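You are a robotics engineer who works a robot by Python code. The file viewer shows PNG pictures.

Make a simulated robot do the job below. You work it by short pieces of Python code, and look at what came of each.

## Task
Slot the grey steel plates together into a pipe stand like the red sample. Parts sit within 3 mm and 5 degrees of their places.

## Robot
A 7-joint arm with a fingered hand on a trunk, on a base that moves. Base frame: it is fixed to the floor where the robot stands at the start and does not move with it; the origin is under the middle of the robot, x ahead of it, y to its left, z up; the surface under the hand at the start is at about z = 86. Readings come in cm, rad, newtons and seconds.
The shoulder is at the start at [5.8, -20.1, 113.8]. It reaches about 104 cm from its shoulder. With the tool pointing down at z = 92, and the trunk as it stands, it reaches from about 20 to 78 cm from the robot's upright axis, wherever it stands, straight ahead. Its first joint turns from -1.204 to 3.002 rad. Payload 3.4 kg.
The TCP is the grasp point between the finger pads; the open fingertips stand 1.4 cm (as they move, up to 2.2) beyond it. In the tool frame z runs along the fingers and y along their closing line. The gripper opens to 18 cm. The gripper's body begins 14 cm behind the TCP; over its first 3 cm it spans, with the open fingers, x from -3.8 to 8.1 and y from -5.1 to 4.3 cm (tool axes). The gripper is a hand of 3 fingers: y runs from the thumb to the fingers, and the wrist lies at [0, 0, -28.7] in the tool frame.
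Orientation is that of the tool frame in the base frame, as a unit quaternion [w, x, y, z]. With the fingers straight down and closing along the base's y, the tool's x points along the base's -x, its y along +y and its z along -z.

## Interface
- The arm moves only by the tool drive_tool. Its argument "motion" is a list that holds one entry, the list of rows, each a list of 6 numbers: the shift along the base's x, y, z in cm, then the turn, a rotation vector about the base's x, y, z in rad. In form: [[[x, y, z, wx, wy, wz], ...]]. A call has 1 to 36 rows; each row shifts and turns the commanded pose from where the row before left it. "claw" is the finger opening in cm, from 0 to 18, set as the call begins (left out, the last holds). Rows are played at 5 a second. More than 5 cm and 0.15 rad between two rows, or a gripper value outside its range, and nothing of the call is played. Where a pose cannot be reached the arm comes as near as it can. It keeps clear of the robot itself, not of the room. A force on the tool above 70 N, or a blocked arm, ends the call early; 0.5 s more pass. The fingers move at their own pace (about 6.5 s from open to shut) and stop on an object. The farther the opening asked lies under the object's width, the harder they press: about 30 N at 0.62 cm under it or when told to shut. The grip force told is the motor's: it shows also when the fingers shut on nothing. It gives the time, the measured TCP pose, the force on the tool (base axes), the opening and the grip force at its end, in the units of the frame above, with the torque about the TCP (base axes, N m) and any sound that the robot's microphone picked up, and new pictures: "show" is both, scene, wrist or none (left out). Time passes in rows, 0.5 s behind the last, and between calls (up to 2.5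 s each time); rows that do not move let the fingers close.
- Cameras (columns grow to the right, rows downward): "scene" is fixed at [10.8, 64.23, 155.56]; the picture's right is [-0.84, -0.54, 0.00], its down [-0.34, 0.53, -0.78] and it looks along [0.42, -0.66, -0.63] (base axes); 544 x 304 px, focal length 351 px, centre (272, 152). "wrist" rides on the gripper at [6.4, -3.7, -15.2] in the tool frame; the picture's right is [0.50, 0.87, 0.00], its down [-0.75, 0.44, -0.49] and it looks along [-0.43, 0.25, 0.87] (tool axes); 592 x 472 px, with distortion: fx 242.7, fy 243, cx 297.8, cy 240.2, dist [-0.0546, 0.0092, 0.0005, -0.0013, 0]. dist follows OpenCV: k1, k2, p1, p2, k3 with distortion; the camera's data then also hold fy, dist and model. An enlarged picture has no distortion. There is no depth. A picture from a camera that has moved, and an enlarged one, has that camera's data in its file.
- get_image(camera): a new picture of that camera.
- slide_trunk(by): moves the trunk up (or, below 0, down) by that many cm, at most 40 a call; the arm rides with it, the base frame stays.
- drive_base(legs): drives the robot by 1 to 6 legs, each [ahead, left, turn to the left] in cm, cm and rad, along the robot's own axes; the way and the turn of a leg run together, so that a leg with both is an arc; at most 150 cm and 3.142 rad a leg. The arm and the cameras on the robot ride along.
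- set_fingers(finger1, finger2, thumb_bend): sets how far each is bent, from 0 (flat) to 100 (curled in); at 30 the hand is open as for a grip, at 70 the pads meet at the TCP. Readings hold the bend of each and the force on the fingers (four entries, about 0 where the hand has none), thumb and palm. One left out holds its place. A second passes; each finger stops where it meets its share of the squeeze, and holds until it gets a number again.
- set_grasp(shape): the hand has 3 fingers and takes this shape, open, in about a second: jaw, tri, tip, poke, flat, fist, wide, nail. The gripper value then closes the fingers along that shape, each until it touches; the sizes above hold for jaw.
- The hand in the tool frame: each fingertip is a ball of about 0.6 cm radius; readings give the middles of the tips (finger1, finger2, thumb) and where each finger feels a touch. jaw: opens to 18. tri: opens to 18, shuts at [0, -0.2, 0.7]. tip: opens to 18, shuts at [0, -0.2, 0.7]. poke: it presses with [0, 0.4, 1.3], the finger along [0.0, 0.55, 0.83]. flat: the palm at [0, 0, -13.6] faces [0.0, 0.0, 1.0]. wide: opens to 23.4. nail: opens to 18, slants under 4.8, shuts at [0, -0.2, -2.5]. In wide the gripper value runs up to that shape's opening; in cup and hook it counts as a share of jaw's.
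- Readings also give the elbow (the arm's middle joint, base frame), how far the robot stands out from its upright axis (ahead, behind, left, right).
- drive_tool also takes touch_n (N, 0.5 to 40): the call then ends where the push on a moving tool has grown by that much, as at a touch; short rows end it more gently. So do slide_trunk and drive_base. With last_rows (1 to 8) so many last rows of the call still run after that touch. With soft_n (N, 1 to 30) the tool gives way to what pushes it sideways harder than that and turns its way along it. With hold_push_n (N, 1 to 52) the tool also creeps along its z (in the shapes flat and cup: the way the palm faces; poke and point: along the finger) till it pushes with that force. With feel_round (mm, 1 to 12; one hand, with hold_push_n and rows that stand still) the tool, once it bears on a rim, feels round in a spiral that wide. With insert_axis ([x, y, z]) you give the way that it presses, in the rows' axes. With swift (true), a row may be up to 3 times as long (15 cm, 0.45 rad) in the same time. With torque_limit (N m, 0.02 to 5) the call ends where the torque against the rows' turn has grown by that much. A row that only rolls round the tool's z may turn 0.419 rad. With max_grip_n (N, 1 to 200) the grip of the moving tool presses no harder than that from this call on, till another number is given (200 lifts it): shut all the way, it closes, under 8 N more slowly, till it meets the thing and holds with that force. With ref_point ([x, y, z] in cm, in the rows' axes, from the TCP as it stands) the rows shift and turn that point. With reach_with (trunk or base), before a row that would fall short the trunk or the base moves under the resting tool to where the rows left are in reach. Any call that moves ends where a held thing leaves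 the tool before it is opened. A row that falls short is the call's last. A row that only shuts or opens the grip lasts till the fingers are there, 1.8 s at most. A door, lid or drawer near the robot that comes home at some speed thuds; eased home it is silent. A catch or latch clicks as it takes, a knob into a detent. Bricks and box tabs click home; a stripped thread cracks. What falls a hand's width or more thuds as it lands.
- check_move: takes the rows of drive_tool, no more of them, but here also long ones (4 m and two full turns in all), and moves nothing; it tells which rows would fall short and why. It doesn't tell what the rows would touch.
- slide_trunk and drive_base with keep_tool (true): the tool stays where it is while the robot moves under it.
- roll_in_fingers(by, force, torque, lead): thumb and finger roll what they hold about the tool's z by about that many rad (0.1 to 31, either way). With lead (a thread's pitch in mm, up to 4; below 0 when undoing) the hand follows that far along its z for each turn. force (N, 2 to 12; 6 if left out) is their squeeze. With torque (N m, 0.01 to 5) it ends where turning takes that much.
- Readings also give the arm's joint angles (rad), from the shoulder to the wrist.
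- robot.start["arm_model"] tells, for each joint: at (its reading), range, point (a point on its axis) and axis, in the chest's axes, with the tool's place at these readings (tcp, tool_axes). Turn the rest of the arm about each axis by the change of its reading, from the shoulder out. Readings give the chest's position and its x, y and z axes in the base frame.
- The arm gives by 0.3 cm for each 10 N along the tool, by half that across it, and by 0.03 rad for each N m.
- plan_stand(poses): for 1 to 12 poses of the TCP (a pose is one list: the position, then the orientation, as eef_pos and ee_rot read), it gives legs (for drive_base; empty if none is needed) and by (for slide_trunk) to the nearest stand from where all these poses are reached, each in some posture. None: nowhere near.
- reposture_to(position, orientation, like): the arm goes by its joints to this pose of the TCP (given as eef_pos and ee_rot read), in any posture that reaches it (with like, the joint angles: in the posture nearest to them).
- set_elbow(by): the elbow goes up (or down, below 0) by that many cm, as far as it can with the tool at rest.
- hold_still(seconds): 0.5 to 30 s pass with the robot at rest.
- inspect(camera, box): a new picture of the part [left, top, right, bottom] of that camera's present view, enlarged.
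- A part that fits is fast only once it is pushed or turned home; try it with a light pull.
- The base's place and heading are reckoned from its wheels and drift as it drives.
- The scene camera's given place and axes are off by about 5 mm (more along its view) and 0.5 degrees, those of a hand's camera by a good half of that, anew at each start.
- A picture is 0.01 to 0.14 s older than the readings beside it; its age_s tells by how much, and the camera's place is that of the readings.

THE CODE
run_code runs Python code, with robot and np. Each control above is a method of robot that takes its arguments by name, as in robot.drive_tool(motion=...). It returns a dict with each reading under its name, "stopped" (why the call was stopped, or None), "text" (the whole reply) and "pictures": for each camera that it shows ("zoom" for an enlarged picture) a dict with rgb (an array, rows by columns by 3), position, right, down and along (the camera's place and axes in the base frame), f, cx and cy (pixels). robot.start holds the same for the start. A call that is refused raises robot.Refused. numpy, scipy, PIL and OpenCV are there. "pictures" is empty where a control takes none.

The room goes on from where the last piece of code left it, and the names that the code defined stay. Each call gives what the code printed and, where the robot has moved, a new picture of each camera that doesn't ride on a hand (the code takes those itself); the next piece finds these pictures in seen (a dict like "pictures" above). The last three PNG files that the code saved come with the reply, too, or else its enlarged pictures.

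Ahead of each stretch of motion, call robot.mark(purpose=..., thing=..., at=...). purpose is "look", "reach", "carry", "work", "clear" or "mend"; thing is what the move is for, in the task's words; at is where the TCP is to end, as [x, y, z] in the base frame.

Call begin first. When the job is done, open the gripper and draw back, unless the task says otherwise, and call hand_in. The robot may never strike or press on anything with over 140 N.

Request:
begin()

```text
The code runs in /workdir/runs/start0.
clock: 0.0
eef_pos: [52.37, 2.77, 117.79]
ee_rot: [-0.001, 0.0, 1.0, 0.001]
contact_force: [0.4, 0.7, -0.4]
torque: [0.01, 0.0, 0.03]
gripper_width: 17.99
finger_force: 0.0
shape: jaw
bend: [30.0, 30.0, 30.0]
finger forces: [0.1, 0.0, 0.0, 0.1, 0.0, 0.1]
fingertips: [[8.35, 4.76, 0.74], [-8.29, 4.82, 0.65], [-0.01, -9.58, 0.71]]
joint angles: [2.122, 0.274, -1.206, 1.585, 2.028, -2.009, -0.08]
elbow: [40.18, -27.72, 130.3]
trunk travel left (down, up): [-24.7, 29.6]
robot x, y, heading: [0.27, 0.05, 0.002]
stands out: [61.6, 25.6, 23.7, 35.5]
chest position: [4.22, -0.31, 114.08]
chest axes: [[0.9913, 0.0003, -0.1315], [0.0, 1.0, 0.0024], [0.1315, -0.0024, 0.9913]]
at 0 s; pictures: scene
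```

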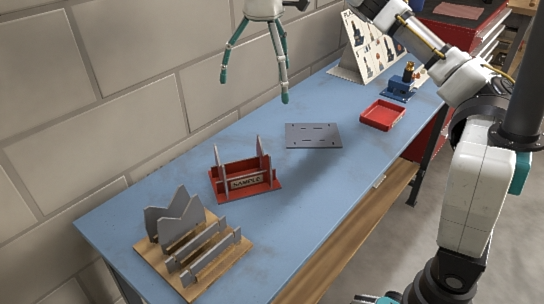

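```python
from PIL import Image
import json
print(robot.start.keys())
print(robot.start['arm_model'])
def save(p,name,s=1):
    im=Image.fromarray(np.asarray(p['rgb']).astype(np.uint8))
    if s!=1: im=im.resize((int(im.width*s),int(im.height*s)),Image.LANCZOS)
    im.save(name)
Z={}
for n,b in dict(rack=[125,175,265,304],samp=[195,125,295,210],base=[270,105,360,165]).items():
    r=robot.inspect(camera='scene',box=b)
    p=r['pictures']['zoom']; Z[n]=p
    print({k:(v if k!='rgb' else v.shape) for k,v in p.items()})
    save(p,n+'.png')
```

```text
dict_keys(['stopped', 'text', 'clock', 'eef_pos', 'ee_rot', 'contact_force', 'torque', 'gripper_width', 'finger_force', 'shape', 'bend', 'finger forces', 'fingertips', 'joint angles', 'elbow', 'trunk travel left (down, up)', 'robot x, y, heading', 'stands out', 'chest position', 'chest axes', 'pictures', 'arm_model'])
{'at': [2.12232, 0.27349, -1.2055, 1.58493, 2.0279, -2.00957, -0.07994], 'range': [[-1.15192, 2.96706], [-0.40143, 2.56563], [-2.56563, 2.56563], [0.03491, 2.51327], [-2.86234, 2.86234], [-2.00713, 2.00713], [-3.00197, 3.00197]], 'point': [[1.55, -12.33, 0.05], [1.55, -19.82, 0.07], [10.99, -22.93, 5.93], [33.11, -27.29, 21.02], [35.9, -17.84, 27.53], [42.81, 3.47, 38.74], [43.55, 3.45, 33.28]], 'axis': [[-0.0003, -1.0, 0.0024], [0.5273, -0.0022, -0.8497], [0.818, -0.2692, 0.5083], [-0.5746, -0.342, 0.7435], [0.0147, 0.904, 0.4272], [0.9879, -0.0792, 0.1335], [0.1336, -0.0037, -0.991]], 'slides': [False, False, False, False, False, False, False], 'tcp': [46.65, 3.36, 10.27], 'tool_axes': [[-0.991, -0.0007, -0.1336], [-0.0002, 1.0, -0.0038], [0.1336, -0.0037, -0.991]]}
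{'position': array([ 10.8 ,  64.23, 155.56]), 'right': array([-0.8433, -0.5374,  0.    ]), 'down': array([-0.337 ,  0.5288, -0.779 ]), 'along': array([ 0.4186, -0.6569, -0.6271]), 'f': 826.2, 'cx': 453.5, 'cy': -54.2, 'age_s': 0.1, 'rgb': (304, 544, 3)}
{'position': array([ 10.8 ,  64.23, 155.56]), 'right': array([-0.8433, -0.5374,  0.    ]), 'down': array([-0.337 ,  0.5288, -0.779 ]), 'along': array([ 0.4186, -0.6569, -0.6271]), 'f': 1253.9, 'cx': 368.6, 'cy': 96.6, 'age_s': 0.1, 'rgb': (304, 544, 3)}
{'position': array([ 10.8 ,  64.23, 155.56]), 'right': array([-0.8433, -0.5374,  0.    ]), 'down': array([-0.337 ,  0.5288, -0.779 ]), 'along': array([ 0.4186, -0.6569, -0.6271]), 'f': 1776.4, 'cx': 54.1, 'cy': 238.1, 'age_s': 0.1, 'rgb': (304, 544, 3)}
at 0 s; pictures: rack.png, samp.png, base.png
```

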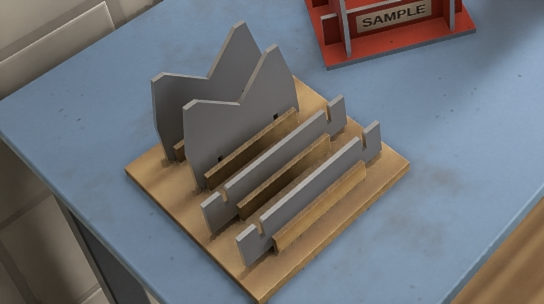

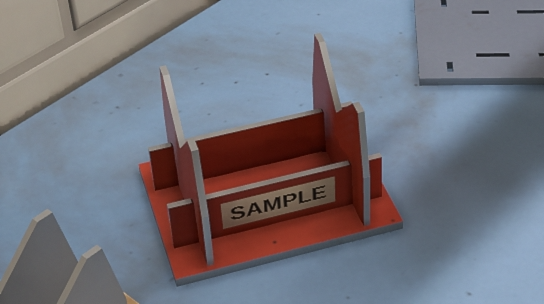

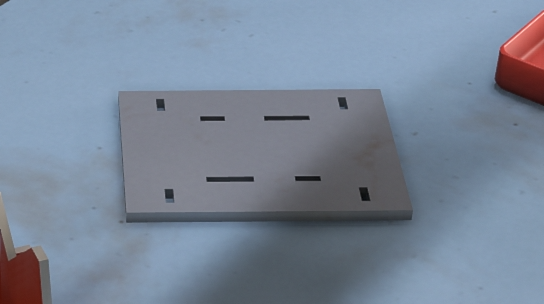

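```python
r=robot.get_image(camera='wrist'); W0=r['pictures']['wrist']
print({k:(v if k!='rgb' else v.shape) for k,v in W0.items()})
save(W0,'w0.png',2)
for n,b in dict(rack1=[160,215,250,295],rack2=[130,180,220,260]).items():
    r=robot.inspect(camera='scene',box=b)
    p=r['pictures']['zoom']; Z[n]=p
    print({k:(v if k!='rgb' else v.shape) for k,v in p.items()})
    save(p,n+'.png',2)
```

```text
{'position': array([ 46.04,  -0.78, 133.09]), 'right': array([-0.5007,  0.8656,  0.002 ]), 'down': array([0.7537, 0.4348, 0.4929]), 'along': array([ 0.4258,  0.2484, -0.8701]), 'f': 242.7, 'cx': 297.8, 'cy': 240.2, 'fy': 243.0, 'dist': array([-0.0546,  0.0092,  0.0005, -0.0013,  0.    ]), 'model': 'radial', 'age_s': 0.028, 'rgb': (472, 592, 3)}
{'position': array([ 10.8 ,  64.23, 155.56]), 'right': array([-0.8433, -0.5374,  0.    ]), 'down': array([-0.337 ,  0.5288, -0.779 ]), 'along': array([ 0.4186, -0.6569, -0.6271]), 'f': 1332.3, 'cx': 526.6, 'cy': -239.4, 'age_s': 0.1, 'rgb': (304, 544, 3)}
{'position': array([ 10.8 ,  64.23, 155.56]), 'right': array([-0.8433, -0.5374,  0.    ]), 'down': array([-0.337 ,  0.5288, -0.779 ]), 'along': array([ 0.4186, -0.6569, -0.6271]), 'f': 1332.3, 'cx': 640.6, 'cy': -106.4, 'age_s': 0.1, 'rgb': (304, 544, 3)}
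at 0 s; pictures: w0.png, rack1.png, rack2.png
```

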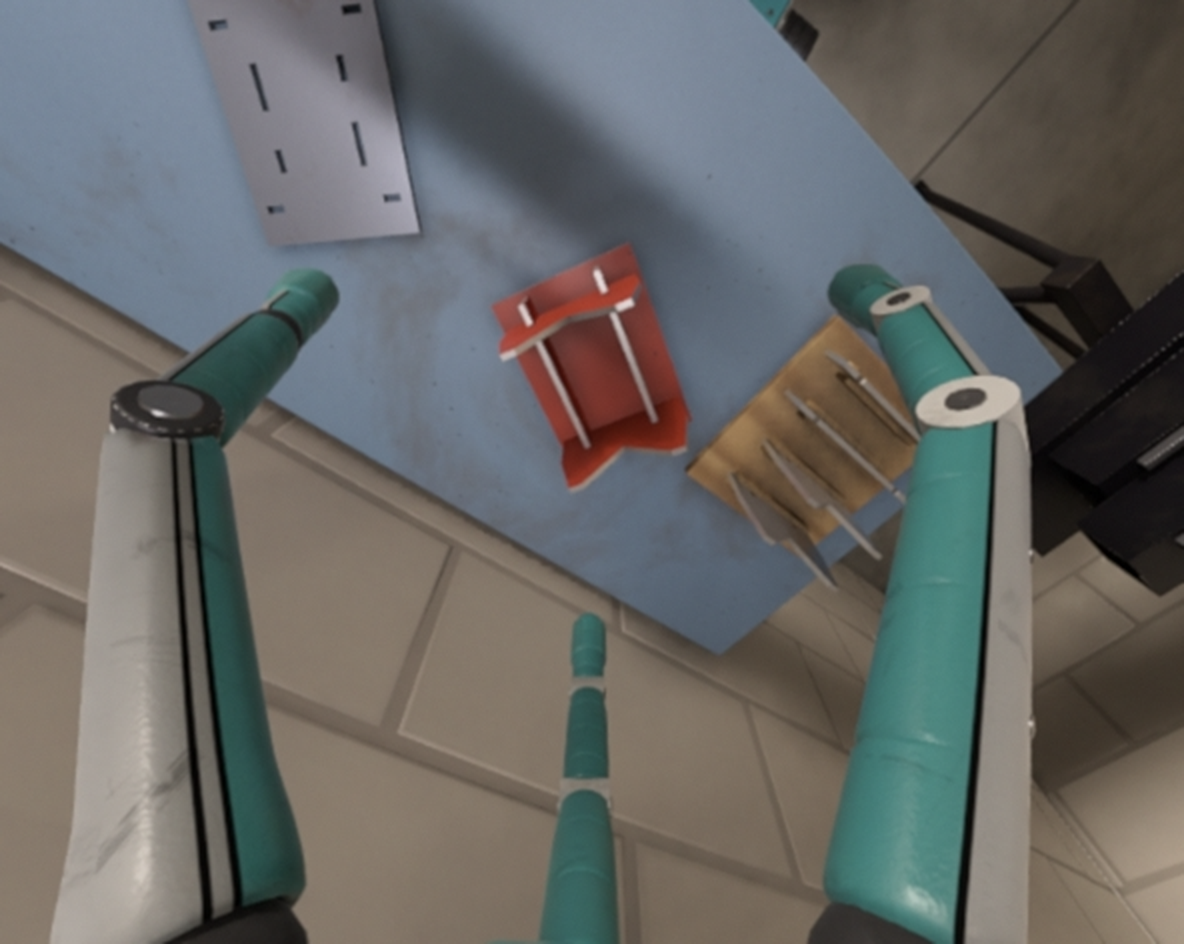

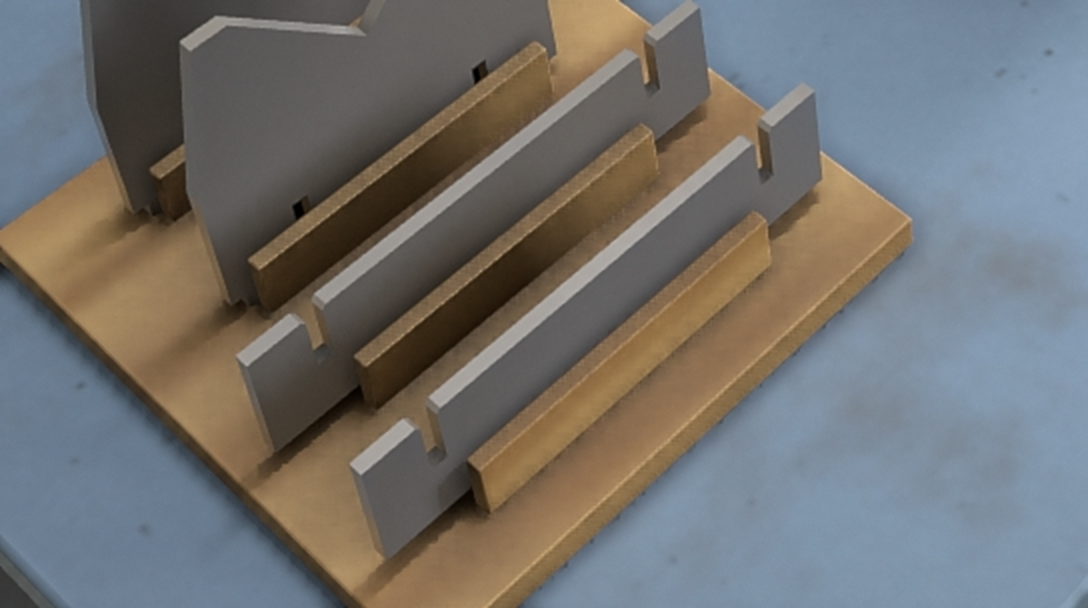

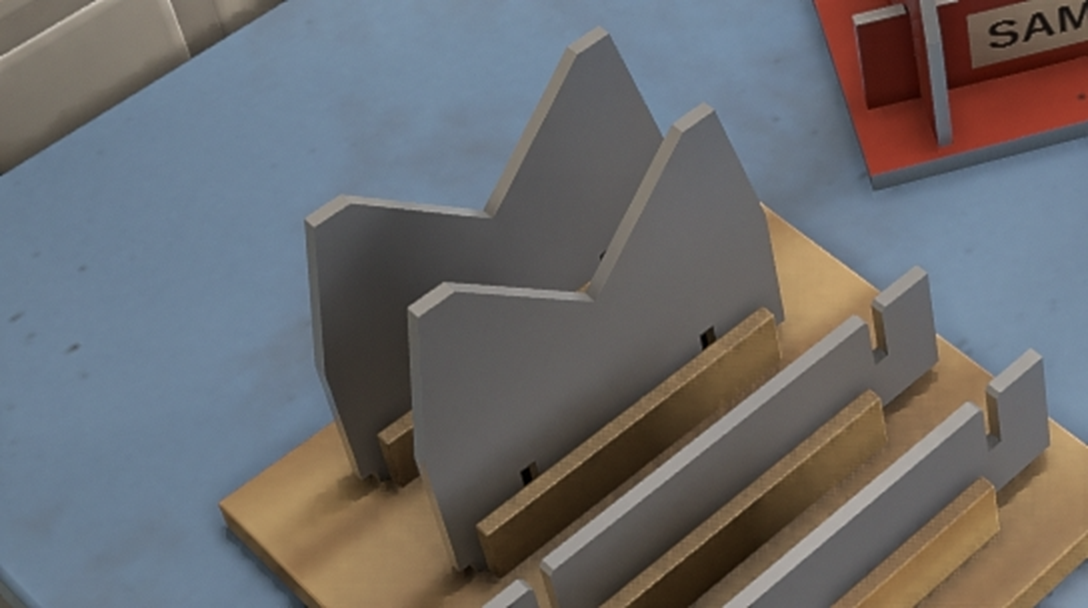

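```python
for n,b in dict(wrack=[335,150,475,300],wsamp=[235,110,360,255],wbase=[85,0,225,130]).items():
    r=robot.inspect(camera='wrist',box=b)
    p=r['pictures']['zoom']; Z[n]=p
    print({k:(v if k!='rgb' else v.shape) for k,v in p.items()})
    save(p,n+'.png',2)
```

```text
{'position': array([ 46.04,  -0.78, 133.09]), 'right': array([-0.5007,  0.8656,  0.002 ]), 'down': array([0.7537, 0.4348, 0.4929]), 'along': array([ 0.4258,  0.2484, -0.8701]), 'f': 744.3, 'cx': -43.7, 'cy': 287.0, 'age_s': 0.028, 'rgb': (476, 592, 3)}
{'position': array([ 46.04,  -0.78, 133.09]), 'right': array([-0.5007,  0.8656,  0.002 ]), 'down': array([0.7537, 0.4348, 0.4929]), 'along': array([ 0.4258,  0.2484, -0.8701]), 'f': 782.9, 'cx': 296.3, 'cy': 428.1, 'age_s': 0.028, 'rgb': (476, 592, 3)}
{'position': array([ 46.04,  -0.78, 133.09]), 'right': array([-0.5007,  0.8656,  0.002 ]), 'down': array([0.7537, 0.4348, 0.4929]), 'along': array([ 0.4258,  0.2484, -0.8701]), 'f': 787.6, 'cx': 786.4, 'cy': 839.1, 'age_s': 0.028, 'rgb': (476, 592, 3)}
at 0 s; pictures: wrack.png, wsamp.png, wbase.png
```

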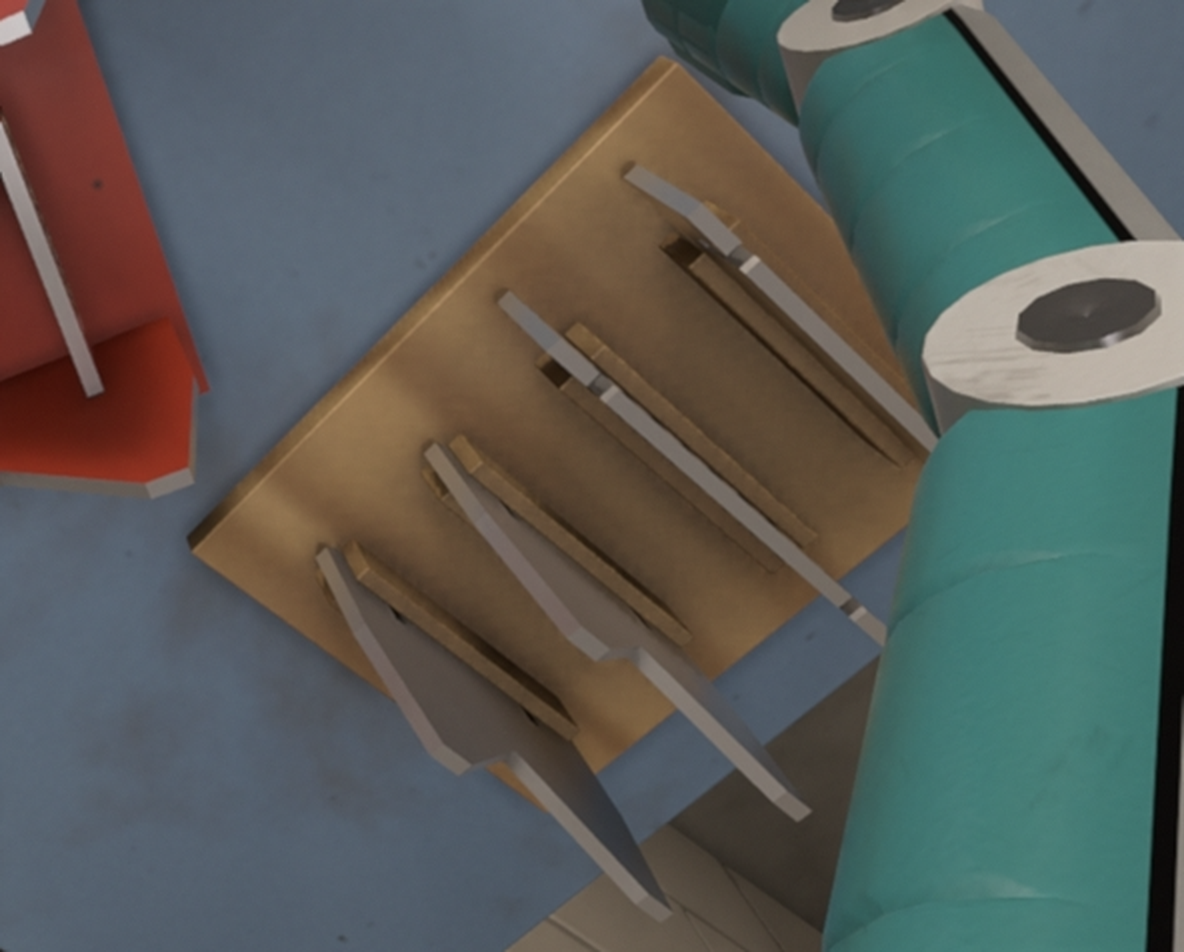

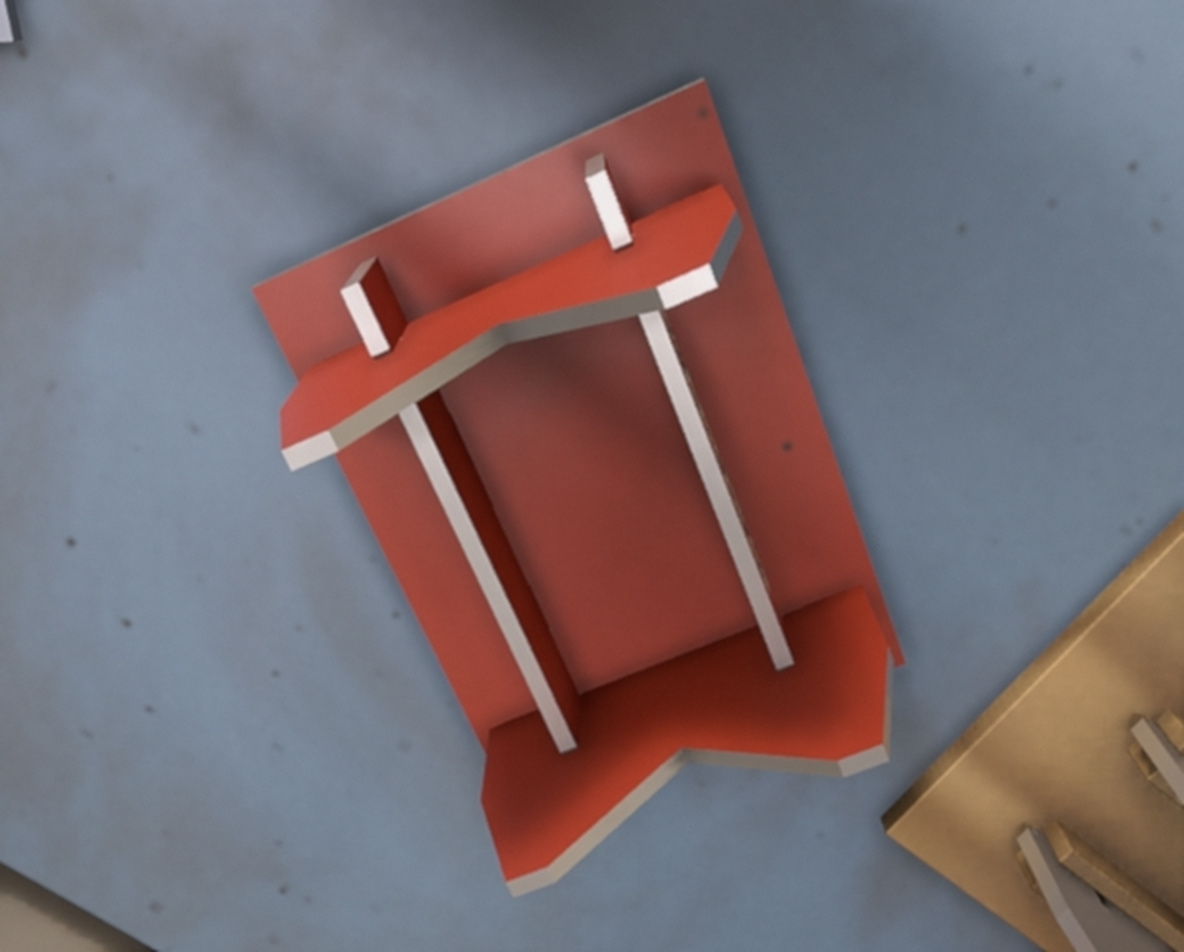

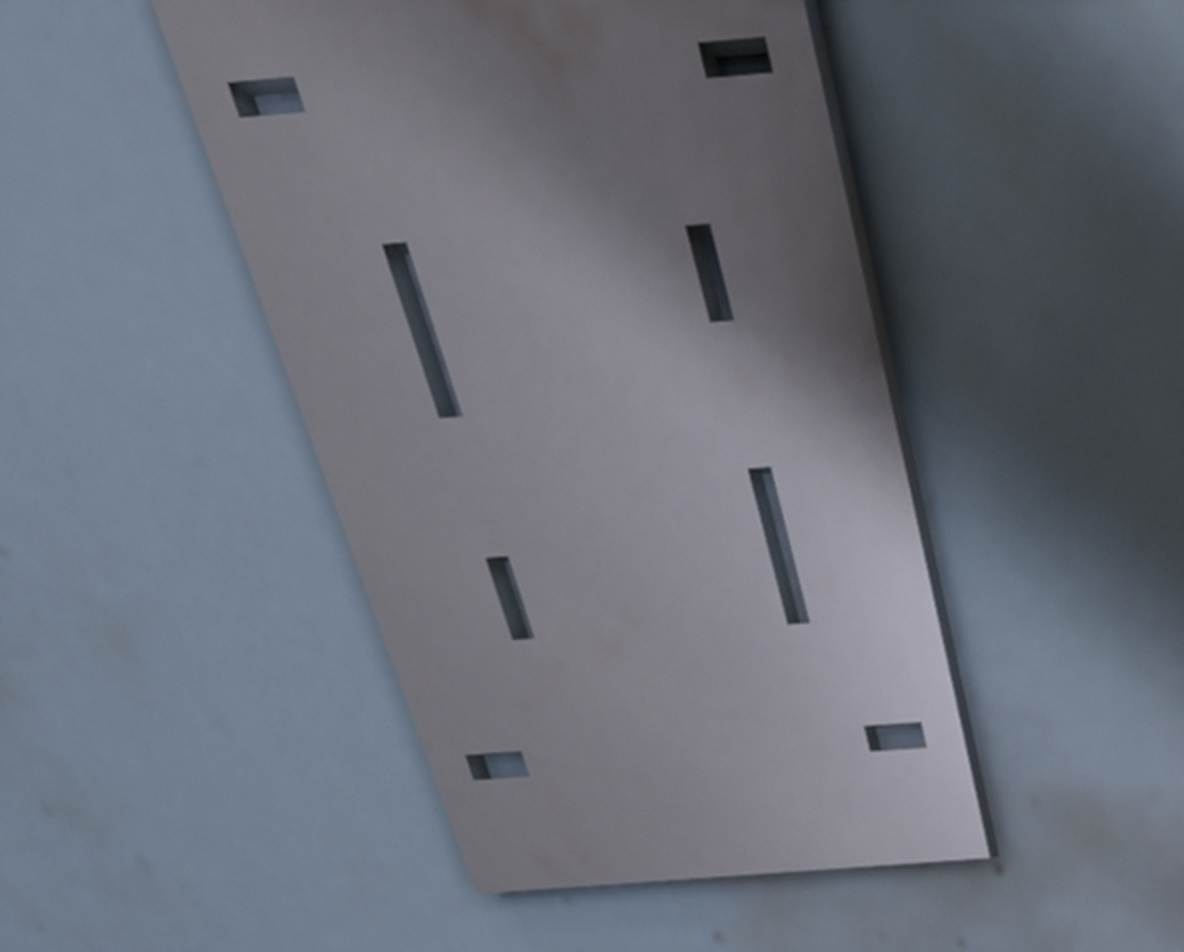

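```python
import cv2
from scipy.spatial.transform import Rotation as Rot
from scipy.optimize import least_squares
np.set_printoptions(precision=3,suppress=True,linewidth=150)
def ray(p,u,v):
    x=(u-p['cx'])/p['f']; y=(v-p['cy'])/p.get('fy',p['f'])
    if 'dist' in p:
        K=np.array([[p['f'],0,p['cx']],[0,p['fy'],p['cy']],[0,0,1]])
        x,y=cv2.undistortPoints(np.array([[[u,v]]],float),K,np.array(p['dist']))[0,0]
    d=np.array(p['along'])+x*np.array(p['right'])+y*np.array(p['down'])
    return np.array(p['position'],float),d/np.linalg.norm(d)
def onz(p,u,v,z):
    o,d=ray(p,u,v); return o+d*(z-o[2])/d[2]
def tri(*obs):
    A=np.zeros((3,3));b=np.zeros(3);rs=[ray(*o) for o in obs]
    for o,d in rs:
        M=np.eye(3)-np.outer(d,d);A+=M;b+=M@o
    X=np.linalg.solve(A,b)
    return X,[round(float(np.linalg.norm(np.cross(X-o,d))),2) for o,d in rs]
def proj(p,X):
    X=np.atleast_2d(X)-np.array(p['position'])
    c=np.stack([X@p['right'],X@p['down'],X@p['along']],1)
    if 'dist' in p:
        K=np.array([[p['f'],0,p['cx']],[0,p['fy'],p['cy']],[0,0,1]])
        return cv2.projectPoints(c,np.zeros(3),np.zeros(3),K,np.array(p['dist']))[0][:,0]
    return np.stack([p['cx']+p['f']*c[:,0]/c[:,2],p['cy']+p['f']*c[:,1]/c[:,2]],1)
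print('base')
for a,b in [((160.5,104),(497,765)),((169,195),(895,736)),((342.5,103),(266,97)),((364.5,194),(735,57)),((119,91),(480,892)),((126,212),(990,857))]:
    print(tri((Z['base'],*a),(Z['wbase'],b[0]/2,b[1]/2)))
print('V plates')
for a,b in [((602,30),(452,765)),((311,222),(665,915)),((709,107),(592,652)),((415,311),(804,816))]:
    print(tri((Z['rack2'],a[0]/2,a[1]/2),(Z['wrack'],b[0]/2,b[1]/2)))
print('rails')
for a,b in [((808,88),(693,211)),((694,4),(556,346)),((743,140),(752,268)),((630,53),(611,398))]:
    print(tri((Z['rack1'],a[0]/2,a[1]/2),(Z['wrack'],b[0]/2,b[1]/2)))
print('rack corner',tri((Z['rack1'],912/2,220/2),(Z['wrack'],676/2,62/2)))
```

```text
base
(array([ 59.364, -25.231,  85.737]), [0.24, 0.24])
(array([ 53.607, -16.425,  85.857]), [0.17, 0.17])
(array([ 48.867, -32.516,  85.408]), [0.16, 0.16])
(array([ 43.061, -23.577,  85.614]), [0.12, 0.12])
(array([ 62.577, -24.953,  85.837]), [0.27, 0.27])
(array([ 55.007, -13.343,  85.922]), [0.17, 0.17])
V plates
(array([60.439, 25.608, 98.447]), [0.25, 0.25])
(array([62.019, 35.621, 98.017]), [0.04, 0.04])
(array([55.461, 26.36 , 98.484]), [0.3, 0.3])
(array([57.024, 36.359, 98.07 ]), [0.05, 0.05])
rails
(array([45.14 , 24.254, 91.51 ]), [0.04, 0.04])
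(array([50.095, 23.578, 91.626]), [0.08, 0.08])
(array([45.537, 26.896, 91.58 ]), [0.01, 0.01])
(array([50.531, 26.158, 91.606]), [0.07, 0.07])
rack corner (array([41.97 , 23.556, 86.495]), [0.03, 0.03])
at 0 s; pictures: none, as the robot has not moved
```

```python
R0=np.array([[-1,0,0],[0,1,0],[0,0,-1.]])
def Ryaw(deg): return Rot.from_euler('z',deg,degrees=True).as_matrix()@R0
def quat(R):
    q=Rot.from_matrix(R).as_quat(); return [float(q[3]),float(q[0]),float(q[1]),float(q[2])]
def Rq(q): return Rot.from_quat([q[1],q[2],q[3],q[0]]).as_matrix()
def P(x,y,z,yaw): return [x,y,z]+quat(Ryaw(yaw))
for name,poses in dict(
  a=[P(46.3,32.5,91,-98.7),P(51.3,31.8,91,-98.7),P(46.3,32.5,106,-98.7)],
  b=[P(56.2,31.2,94,-98.7),P(56.2,31.2,110,-98.7)],
  c=[P(61.2,30.5,94,-98.7),P(61.2,30.5,110,-98.7)],
  c2=[P(61.2,30.5,94,81.3),P(61.2,30.5,110,81.3)],
  d=[P(49,-21.5,90,-145.4),P(53,-27.5,90,-145.4),P(46,-28,93,-145.4),P(56.5,-21,93,-145.4),P(46,-28,105,-145.4)],
  e=[P(49,-21.5,90,34.6),P(53,-27.5,90,34.6),P(46,-28,93,34.6),P(56.5,-21,93,34.6),P(46,-28,105,34.6)]).items():
    print(name,robot.plan_stand(poses=poses)['text'])
cur=np.array(robot.start['eef_pos'])
def chk(wps,p0,yaw0):
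    rows=[];p=np.array(p0,float);y=yaw0
    for w in wps:
        rows.append(list(np.array(w[:3])-p)+[0,0,np.radians(w[3]-y)]);p=np.array(w[:3],float);y=w[3]
    return robot.check_move(motion=[[[float(v) for v in r] for r in rows]])
r=chk([(46.3,32.5,103,-98.7),(46.3,32.5,91,-98.7),(46.3,32.5,104,-98.7),(49,-21.5,100,-145.4),(49,-21.5,90,-145.4),(49,-21.5,104,-145.4),(61.2,30.5,104,-98.7),(61.2,30.5,94,-98.7),(61.2,30.5,110,-98.7)],cur,0)
print(r)
```

```text
a legs: [[7.5, 7.5, 0.0]]
by: 0.0
b legs: [[7.5, 15.0, 0.0]]
by: 10.0
c legs: [[7.5, 22.5, 0.0]]
by: 0.0
c2 legs: [[7.5, 22.5, 0.0]]
by: 0.0
d legs: []
by: 0.0
e legs: []
by: 0.0
{'stopped': None, 'text': 'would fall short: row 7, 8, 9 (row 7: joint 2 at its end (1 is at the shoulder); short by 4.1 cm and 0.052 rad; no clear posture reaches the last pose from here; it does with the base 7.1 cm ahead and 7.1 to the left; it does with the tool turned by [0.524, -0.087, 0.0] rad about the base axes; with reach_with the robot looks for a place from which the rows are in reach)\nfingertips at the last pose, as now bent (base frame): [[67.0, 38.1, 109.4], [64.5, 21.7, 109.4], [51.5, 32.1, 109.4]]', 'would fall short': 'row 7, 8, 9 (row 7: joint 2 at its end (1 is at the shoulder); short by 4.1 cm and 0.052 rad; no clear posture reaches the last pose from here; it does with the base 7.1 cm ahead and 7.1 to the left; it does with the tool turned by [0.524, -0.087, 0.0] rad about the base axes; with reach_with the robot looks for a place from which the rows are in reach)', 'fingertips at the last pose, as now bent (base frame)': [[67.0, 38.1, 109.4], [64.5, 21.7, 109.4], [51.5, 32.1, 109.4]], 'pictures': {}}
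at 0 s; pictures: scene
```

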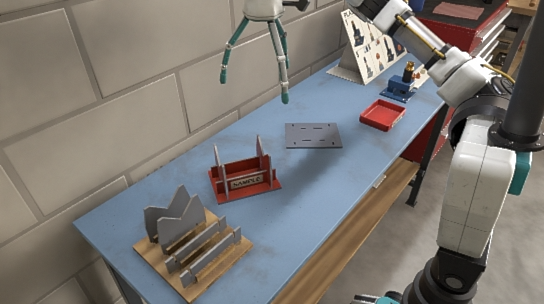

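```python
S0=seen['scene']
allp=[P(46.3,32.5,91,-98.7),P(46.3,32.5,104,-98.7),P(61.2,30.5,93,-98.7),P(61.2,30.5,106,-98.7),P(49,-21.5,90,-145.4),P(53,-27.5,90,-145.4),P(46,-28,93,-145.4),P(46,-28,104,-145.4),P(49,-21.5,90,34.6),P(53,-27.5,90,34.6),P(56.5,-21,93,-145.4)]
print(robot.plan_stand(poses=allp)['text'])
for uv in [(268,303),(330,233),(400,153),(443,104),(73,221),(340,58)]:
    print(uv,onz(S0,*uv,85.2))
r=robot.inspect(camera='scene',box=[272,140,544,304]); save(r['pictures']['zoom'],'a.png',2)
AM=robot.start['arm_model']
def fk(q):
    T=np.eye(4);pts=[]
    for i in range(7):
        a=np.array(AM['axis'][i]);a/=np.linalg.norm(a);pt=np.array(AM['point'][i])
        pts.append(T[:3,:3]@pt+T[:3,3])
        Ri=Rot.from_rotvec(a*(q[i]-AM['at'][i])).as_matrix()
        Ti=np.eye(4);Ti[:3,:3]=Ri;Ti[:3,3]=pt-Ri@pt
        T=T@Ti
    return T[:3,:3]@np.array(AM['tcp'])+T[:3,3],T[:3,:3]@np.array(AM['tool_axes']).T,np.array(pts)
CR=np.array(robot.start['chest axes']).T;CP=np.array(robot.start['chest position'])
t,Rr,pts=fk(robot.start['joint angles']);print(CR@t+CP,CR@Rr,(CR@pts.T).T+CP)
```

```text
legs: [[7.5, 15.0, 0.0]]
by: 0.0
(268, 303) [31.491 33.31  85.2  ]
(330, 233) [28.343  9.862 85.2  ]
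(400, 153) [ 23.071 -30.98   85.2  ]
(443, 104) [ 18.023 -69.799  85.2  ]
(73, 221) [85.715 41.889 85.2  ]
(340, 58) [ 68.905 -87.665  85.2  ]
[ 51.829   3.027 118.107] [[-1.    -0.     0.002]
 [-0.     1.    -0.001]
 [-0.002 -0.001 -1.   ]] [[  5.763 -12.64  113.896]
 [  5.766 -20.13  113.898]
 [ 15.894 -23.257 118.454]
 [ 39.809 -27.659 130.484]
 [ 43.439 -18.225 136.589]
 [ 51.78    3.058 146.834]
 [ 51.793   3.053 141.324]]
at 0 s; pictures: scene, a.png
```

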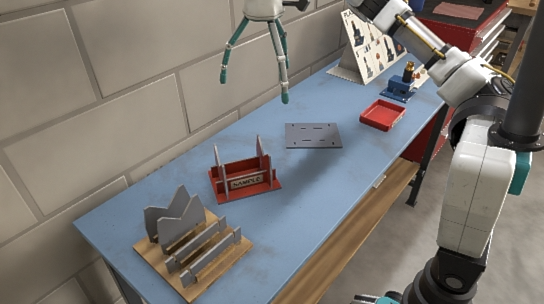

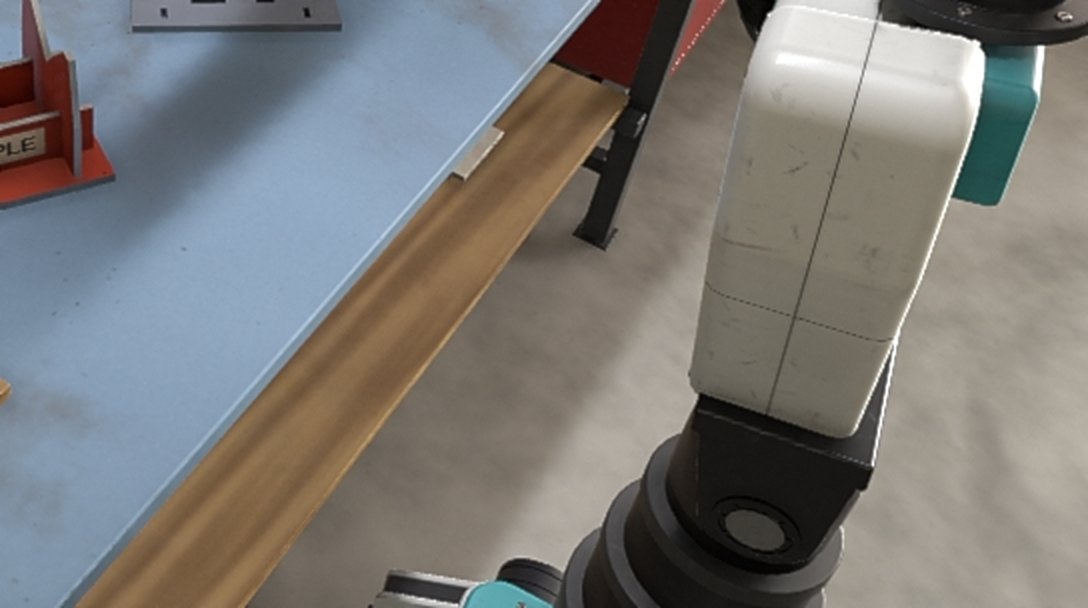

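```python
for uv in [(1184,0),(1184,270),(920,185),(800,30),(1100,265),(1000,0)]:
    print(uv,onz(W0,uv[0]/2,uv[1]/2,0))
lo=np.array(AM['range'])[:,0];hi=np.array(AM['range'])[:,1]
def ik(p,R,shift,q0):
    pc=CR.T@(np.array(p)-CP-np.array(shift));Rc=CR.T@R
    def res(q):
        t,Rr,_=fk(q)
        m=np.minimum(q-lo,hi-q)
        return np.r_[(t-pc),30*Rot.from_matrix(Rr@Rc.T).as_rotvec(),0.3*np.maximum(0,0.6-m),0.01*(q-q0)]
    s=least_squares(res,np.clip(q0,lo+1e-3,hi-1e-3),bounds=(lo,hi))
    return s.x,np.linalg.norm(s.fun[:6])
q0=np.array(robot.start['joint angles'])
for sh in [(3,18,0),(3,24,0)]:
    print(sh)
    for w in [(46.3,32.5,104,-98.7),(46.3,32.5,91,-98.7),(61.2,30.5,93,-98.7),(61.2,30.5,108,-98.7),(52,0,108,-120),(46,-28,104,-145.4),(53,-27.5,90,-145.4),(53,-27.5,90,34.6),(46.3,32.5,91,81.3)]:
        q,e=ik(w[:3],Ryaw(w[3]),sh,q0);print(w,q,round(e,2))
```

```text
(1184, 0) [-54.268  87.447   0.   ]
(1184, 270) [-24.891 142.328   0.   ]
(920, 185) [ 0.523 64.275  0.   ]
(800, 30) [-6.7   19.786  0.   ]
(1100, 265) [-12.929 120.587   0.   ]
(1000, 0) [-33.39   53.134   0.   ]
(3, 18, 0)
(46.3, 32.5, 104, -98.7) [ 2.32   0.121 -1.642  1.851  2.172 -1.422  1.813] 0.0
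(46.3, 32.5, 91, -98.7) [ 1.985  0.132 -1.658  1.992  1.813 -1.413  1.98 ] 0.0
(61.2, 30.5, 93, -98.7) [ 2.022  0.095 -1.757  1.545  1.899 -1.433  1.549] 0.0
(61.2, 30.5, 108, -98.7) [ 2.353  0.009 -1.846  1.324  2.268 -1.516  1.353] 0.0
(52, 0, 108, -120) [ 2.506  0.831 -1.882  2.052  2.176 -1.608  1.671] 0.0
(46, -28, 104, -145.4) [ 2.428  1.469 -1.798  2.07   1.889 -1.969  1.624] 0.0
(53, -27.5, 90, -145.4) [ 2.204  1.385 -2.001  2.003  1.68  -1.594  1.566] 0.0
(53, -27.5, 90, 34.6) [ 2.203  1.385 -2.001  2.003  1.68  -1.594 -1.575] 0.0
(46.3, 32.5, 91, 81.3) [ 1.985  0.132 -1.657  1.992  1.813 -1.414 -1.161] 0.0
(3, 24, 0)
(46.3, 32.5, 104, -98.7) [ 2.372  0.266 -1.694  1.983  2.199 -1.39   1.768] 0.0
(46.3, 32.5, 91, -98.7) [ 2.336  0.18  -1.97   2.113  2.034 -1.064  1.834] 0.0
(61.2, 30.5, 93, -98.7) [ 2.053  0.237 -1.794  1.676  1.903 -1.408  1.524] 0.0
(61.2, 30.5, 108, -98.7) [ 2.392  0.147 -1.892  1.466  2.275 -1.484  1.324] 0.0
(52, 0, 108, -120) [ 2.529  0.953 -1.916  2.052  2.139 -1.672  1.569] 0.0
(46, -28, 104, -145.4) [ 2.46   1.51  -1.839  1.952  1.809 -2.007  1.455] 0.0
(53, -27.5, 90, -145.4) [ 2.201  1.428 -1.997  1.883  1.658 -1.618  1.409] 0.0
(53, -27.5, 90, 34.6) [ 2.201  1.428 -1.997  1.884  1.658 -1.618 -1.732] 0.0
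(46.3, 32.5, 91, 81.3) [ 2.334  0.181 -1.968  2.113  2.032 -1.066 -1.307] 0.0
at 0 s; pictures: none, as the robot has not moved
```

```python
LOG=[]
def show(r):
    global last
    last=r;LOG.append(r)
    R=Rq(r['ee_rot']);e=Rot.from_matrix(R@R0.T).as_euler('ZYX',degrees=True)
    print('stop:',r['stopped'],'| t',r['clock'],'pos',r['eef_pos'],'ypr',e,'F',r['contact_force'],'T',r['torque'],'w',r['gripper_width'],'gf',r['finger_force'])
    print('   tips',r['fingertips'],'ff',r['finger forces'],'bend',r['bend'],'q',r['joint angles'])
    for k in r:
        if k not in robot.start: print('   ',k,':',r[k])
def rows_to(wps,p0,Rs,step=4.0,rstep=0.13,smooth=True):
    # wps: list of (pos,R); returns rows
    rows=[];p=np.array(p0,float);R=Rs
    for q,Rn in wps:
        d=np.array(q,float)-p;rv=Rot.from_matrix(Rn@R.T).as_rotvec()
        n=max(1,int(np.ceil(max(np.linalg.norm(d)/step,np.linalg.norm(rv)/rstep))))
        rows+=[[float(v) for v in np.r_[d/n,rv/n]]]*n
        p=np.array(q,float);R=Rn
    return rows
robot.mark(purpose='reach',thing='first grey rail plate in the rack',at=[46.3,32.5,91.0])
r=robot.drive_base(legs=[[3,18,0]]);show(r);print(r['robot x, y, heading'],r['chest position'])
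Wb=robot.get_image(camera='wrist')['pictures']['wrist'];save(Wb,'a.png',2)
```

```text
stop: None | t 2.1 pos [55.39, 21.02, 117.84] ypr [0.    0.229 0.115] F [-0.7, -0.5, 1.1] T [0.0, -0.04, 0.01] w 17.99 gf 0.1
   tips [[8.35, 4.76, 0.74], [-8.29, 4.82, 0.65], [-0.01, -9.58, 0.71]] ff [0.0, 0.1, 0.0, 0.0, 0.0, 0.0] bend [30.0, 30.0, 30.0] q [2.122, 0.272, -1.204, 1.583, 2.028, -2.011, -0.08]
[3.15, 18.46, -0.003] [7.46, 17.91, 113.92]
at 2 s; pictures: scene, a.png
```

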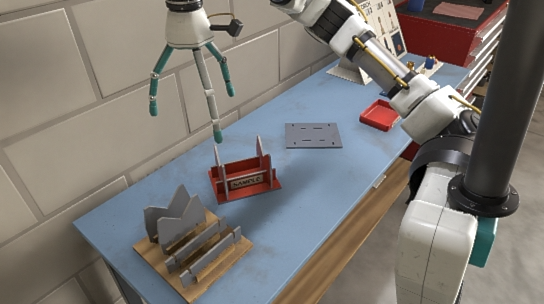

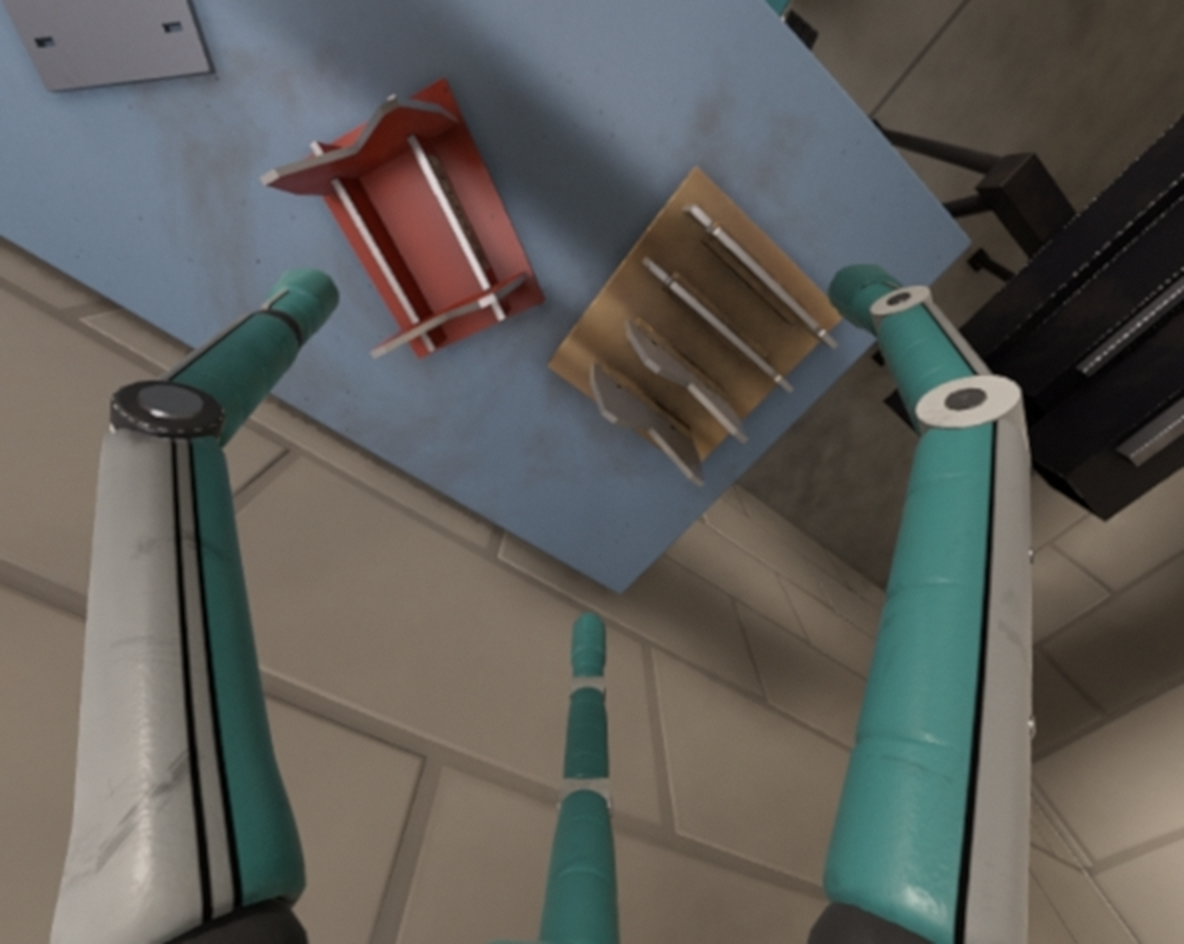

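```python
def zoom(name,cam,box,s=2,fn=None):
    r=robot.inspect(camera=cam,box=[int(round(b)) for b in box]);p=r['pictures']['zoom'];p['cam']=cam
    p['tcp']=np.array(last['eef_pos']);p['R']=Rq(last['ee_rot']);Z[name]=p
    if s: save(p,fn or name+'.png',s)
    return p
def wrist(name,s=2):
    r=robot.get_image(camera='wrist');p=r['pictures']['wrist'];p['cam']='wrist'
    p['tcp']=np.array(last['eef_pos']);p['R']=Rq(last['ee_rot']);Z[name]=p
    if s: save(p,name+'.png',s)
    return p
for k in Z:
    Z[k]['cam']='wrist' if k[0]=='w' else 'scene';Z[k]['tcp']=np.array(robot.start['eef_pos']);Z[k]['R']=Rq(robot.start['ee_rot'])
zoom('w1rack','wrist',[270,78,440,248])
zoom('w1samp','wrist',[125,35,280,185],0)
zoom('w1base','wrist',[0,0,120,90],0)
print(robot.get_image(camera='wrist').keys())
CMD=[np.array(last['eef_pos']),Rq(last['ee_rot'])]
def go(wps,step=4.0,rstep=0.13,frm=None,pad=0,**kw):
    global CMD
    p0,Rs=frm if frm is not None else CMD
    rows=rows_to(wps,p0,Rs,step,rstep)+[[0.]*6]*pad
    r=robot.drive_tool(motion=[rows],**kw);show(r)
    if r['stopped'] is None: CMD=[np.array(wps[-1][0],float),wps[-1][1]]
    else: CMD=[np.array(r['eef_pos']),Rq(r['ee_rot'])]
    return r
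r=go([([46.5,32.4,101],Ryaw(-98.7))],claw=6)
print(r['text'])
wrist('w2')
```

```text
dict_keys(['stopped', 'text', 'taken', 'pictures'])
stop: None | t 6.3 pos [46.48, 32.39, 101.26] ypr [-98.437   0.012   0.162] F [0.3, 0.0, -0.1] T [-0.01, 0.02, 0.01] w 5.96 gf 0.0
   tips [[3.06, 1.82, 0.73], [-3.11, 1.79, 0.66], [0.06, -3.53, 0.86]] ff [0.0, 0.0, 0.0, 0.0, 0.0, 0.0] bend [57.0, 57.0, 57.0] q [2.358, 0.106, -1.724, 1.894, 2.182, -1.323, 1.805]
    joints allow a turn about the tool's z of : [1.745, -5.061]
clock: 6.3
eef_pos: [46.48, 32.39, 101.26]
ee_rot: [0.001, 0.757, 0.653, 0.001]
contact_force: [0.3, 0.0, -0.1]
torque: [-0.01, 0.02, 0.01]
gripper_width: 5.96
finger_force: 0.0
shape: jaw
bend: [57.0, 57.0, 57.0]
finger forces: [0.0, 0.0, 0.0, 0.0, 0.0, 0.0]
fingertips: [[3.06, 1.82, 0.73], [-3.11, 1.79, 0.66], [0.06, -3.53, 0.86]]
joint angles: [2.358, 0.106, -1.724, 1.894, 2.182, -1.323, 1.805]
elbow: [39.68, -2.8, 136.98]
joints allow a turn about the tool's z of: [1.745, -5.061]
trunk travel left (down, up): [-24.7, 29.6]
robot x, y, heading: [3.48, 18.26, -0.001]
stands out: [48.9, 27.3, 26.8, 28.0]
chest position: [7.41, 17.9, 113.93]
chest axes: [[0.9914, -0.0015, -0.1311], [0.0018, 1.0, 0.0016], [0.1311, -0.0018, 0.9914]]
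at 6 s; pictures: scene, w1rack.png, w2.png
```

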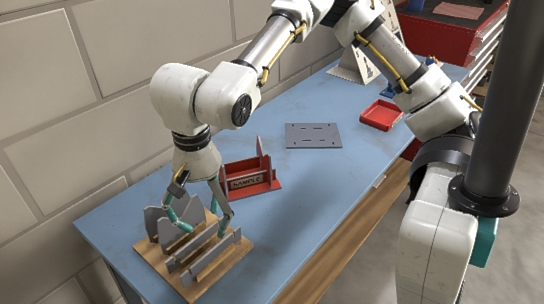

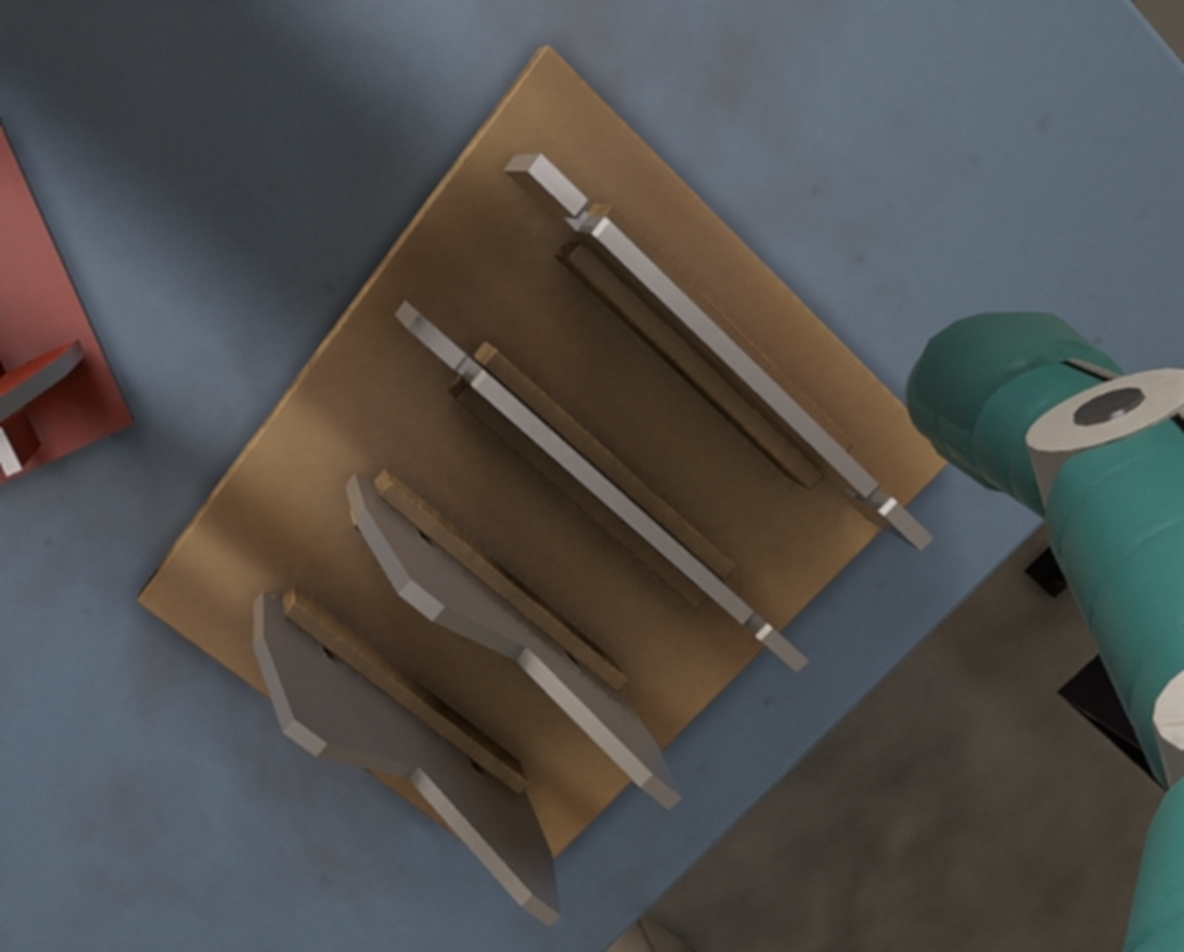

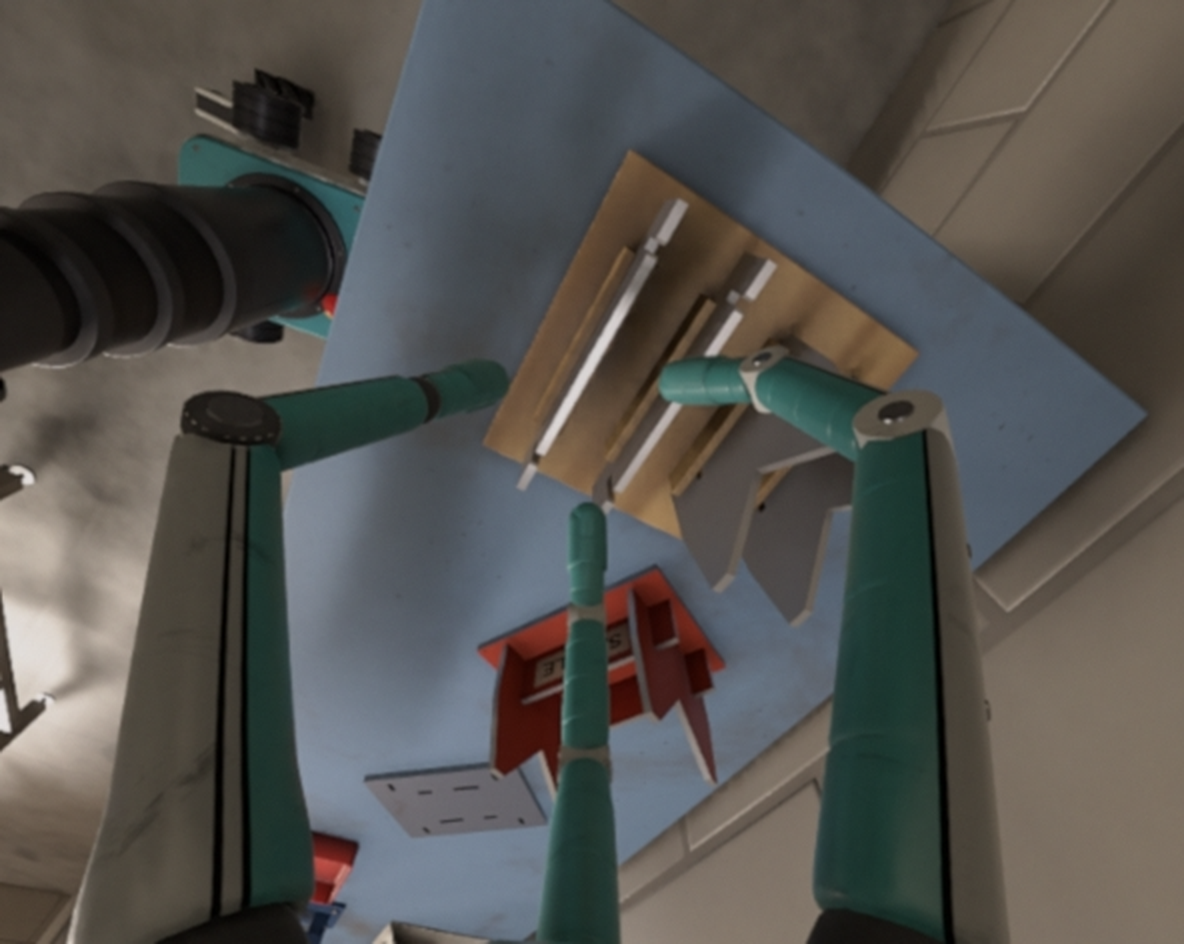

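```python
zoom('w2rack','wrist',[240,85,420,265])
zoom('w2v','wrist',[320,200,440,320],0)
zoom('w2base','wrist',[178,365,280,430],0)
zoom('w2samp','wrist',[235,280,370,400],0)
zoom('s2hand','scene',[130,140,270,290])
zoom('w2end','wrist',[295,88,395,168])
```

```text
at 6 s; pictures: w2rack.png, s2hand.png, w2end.png
```

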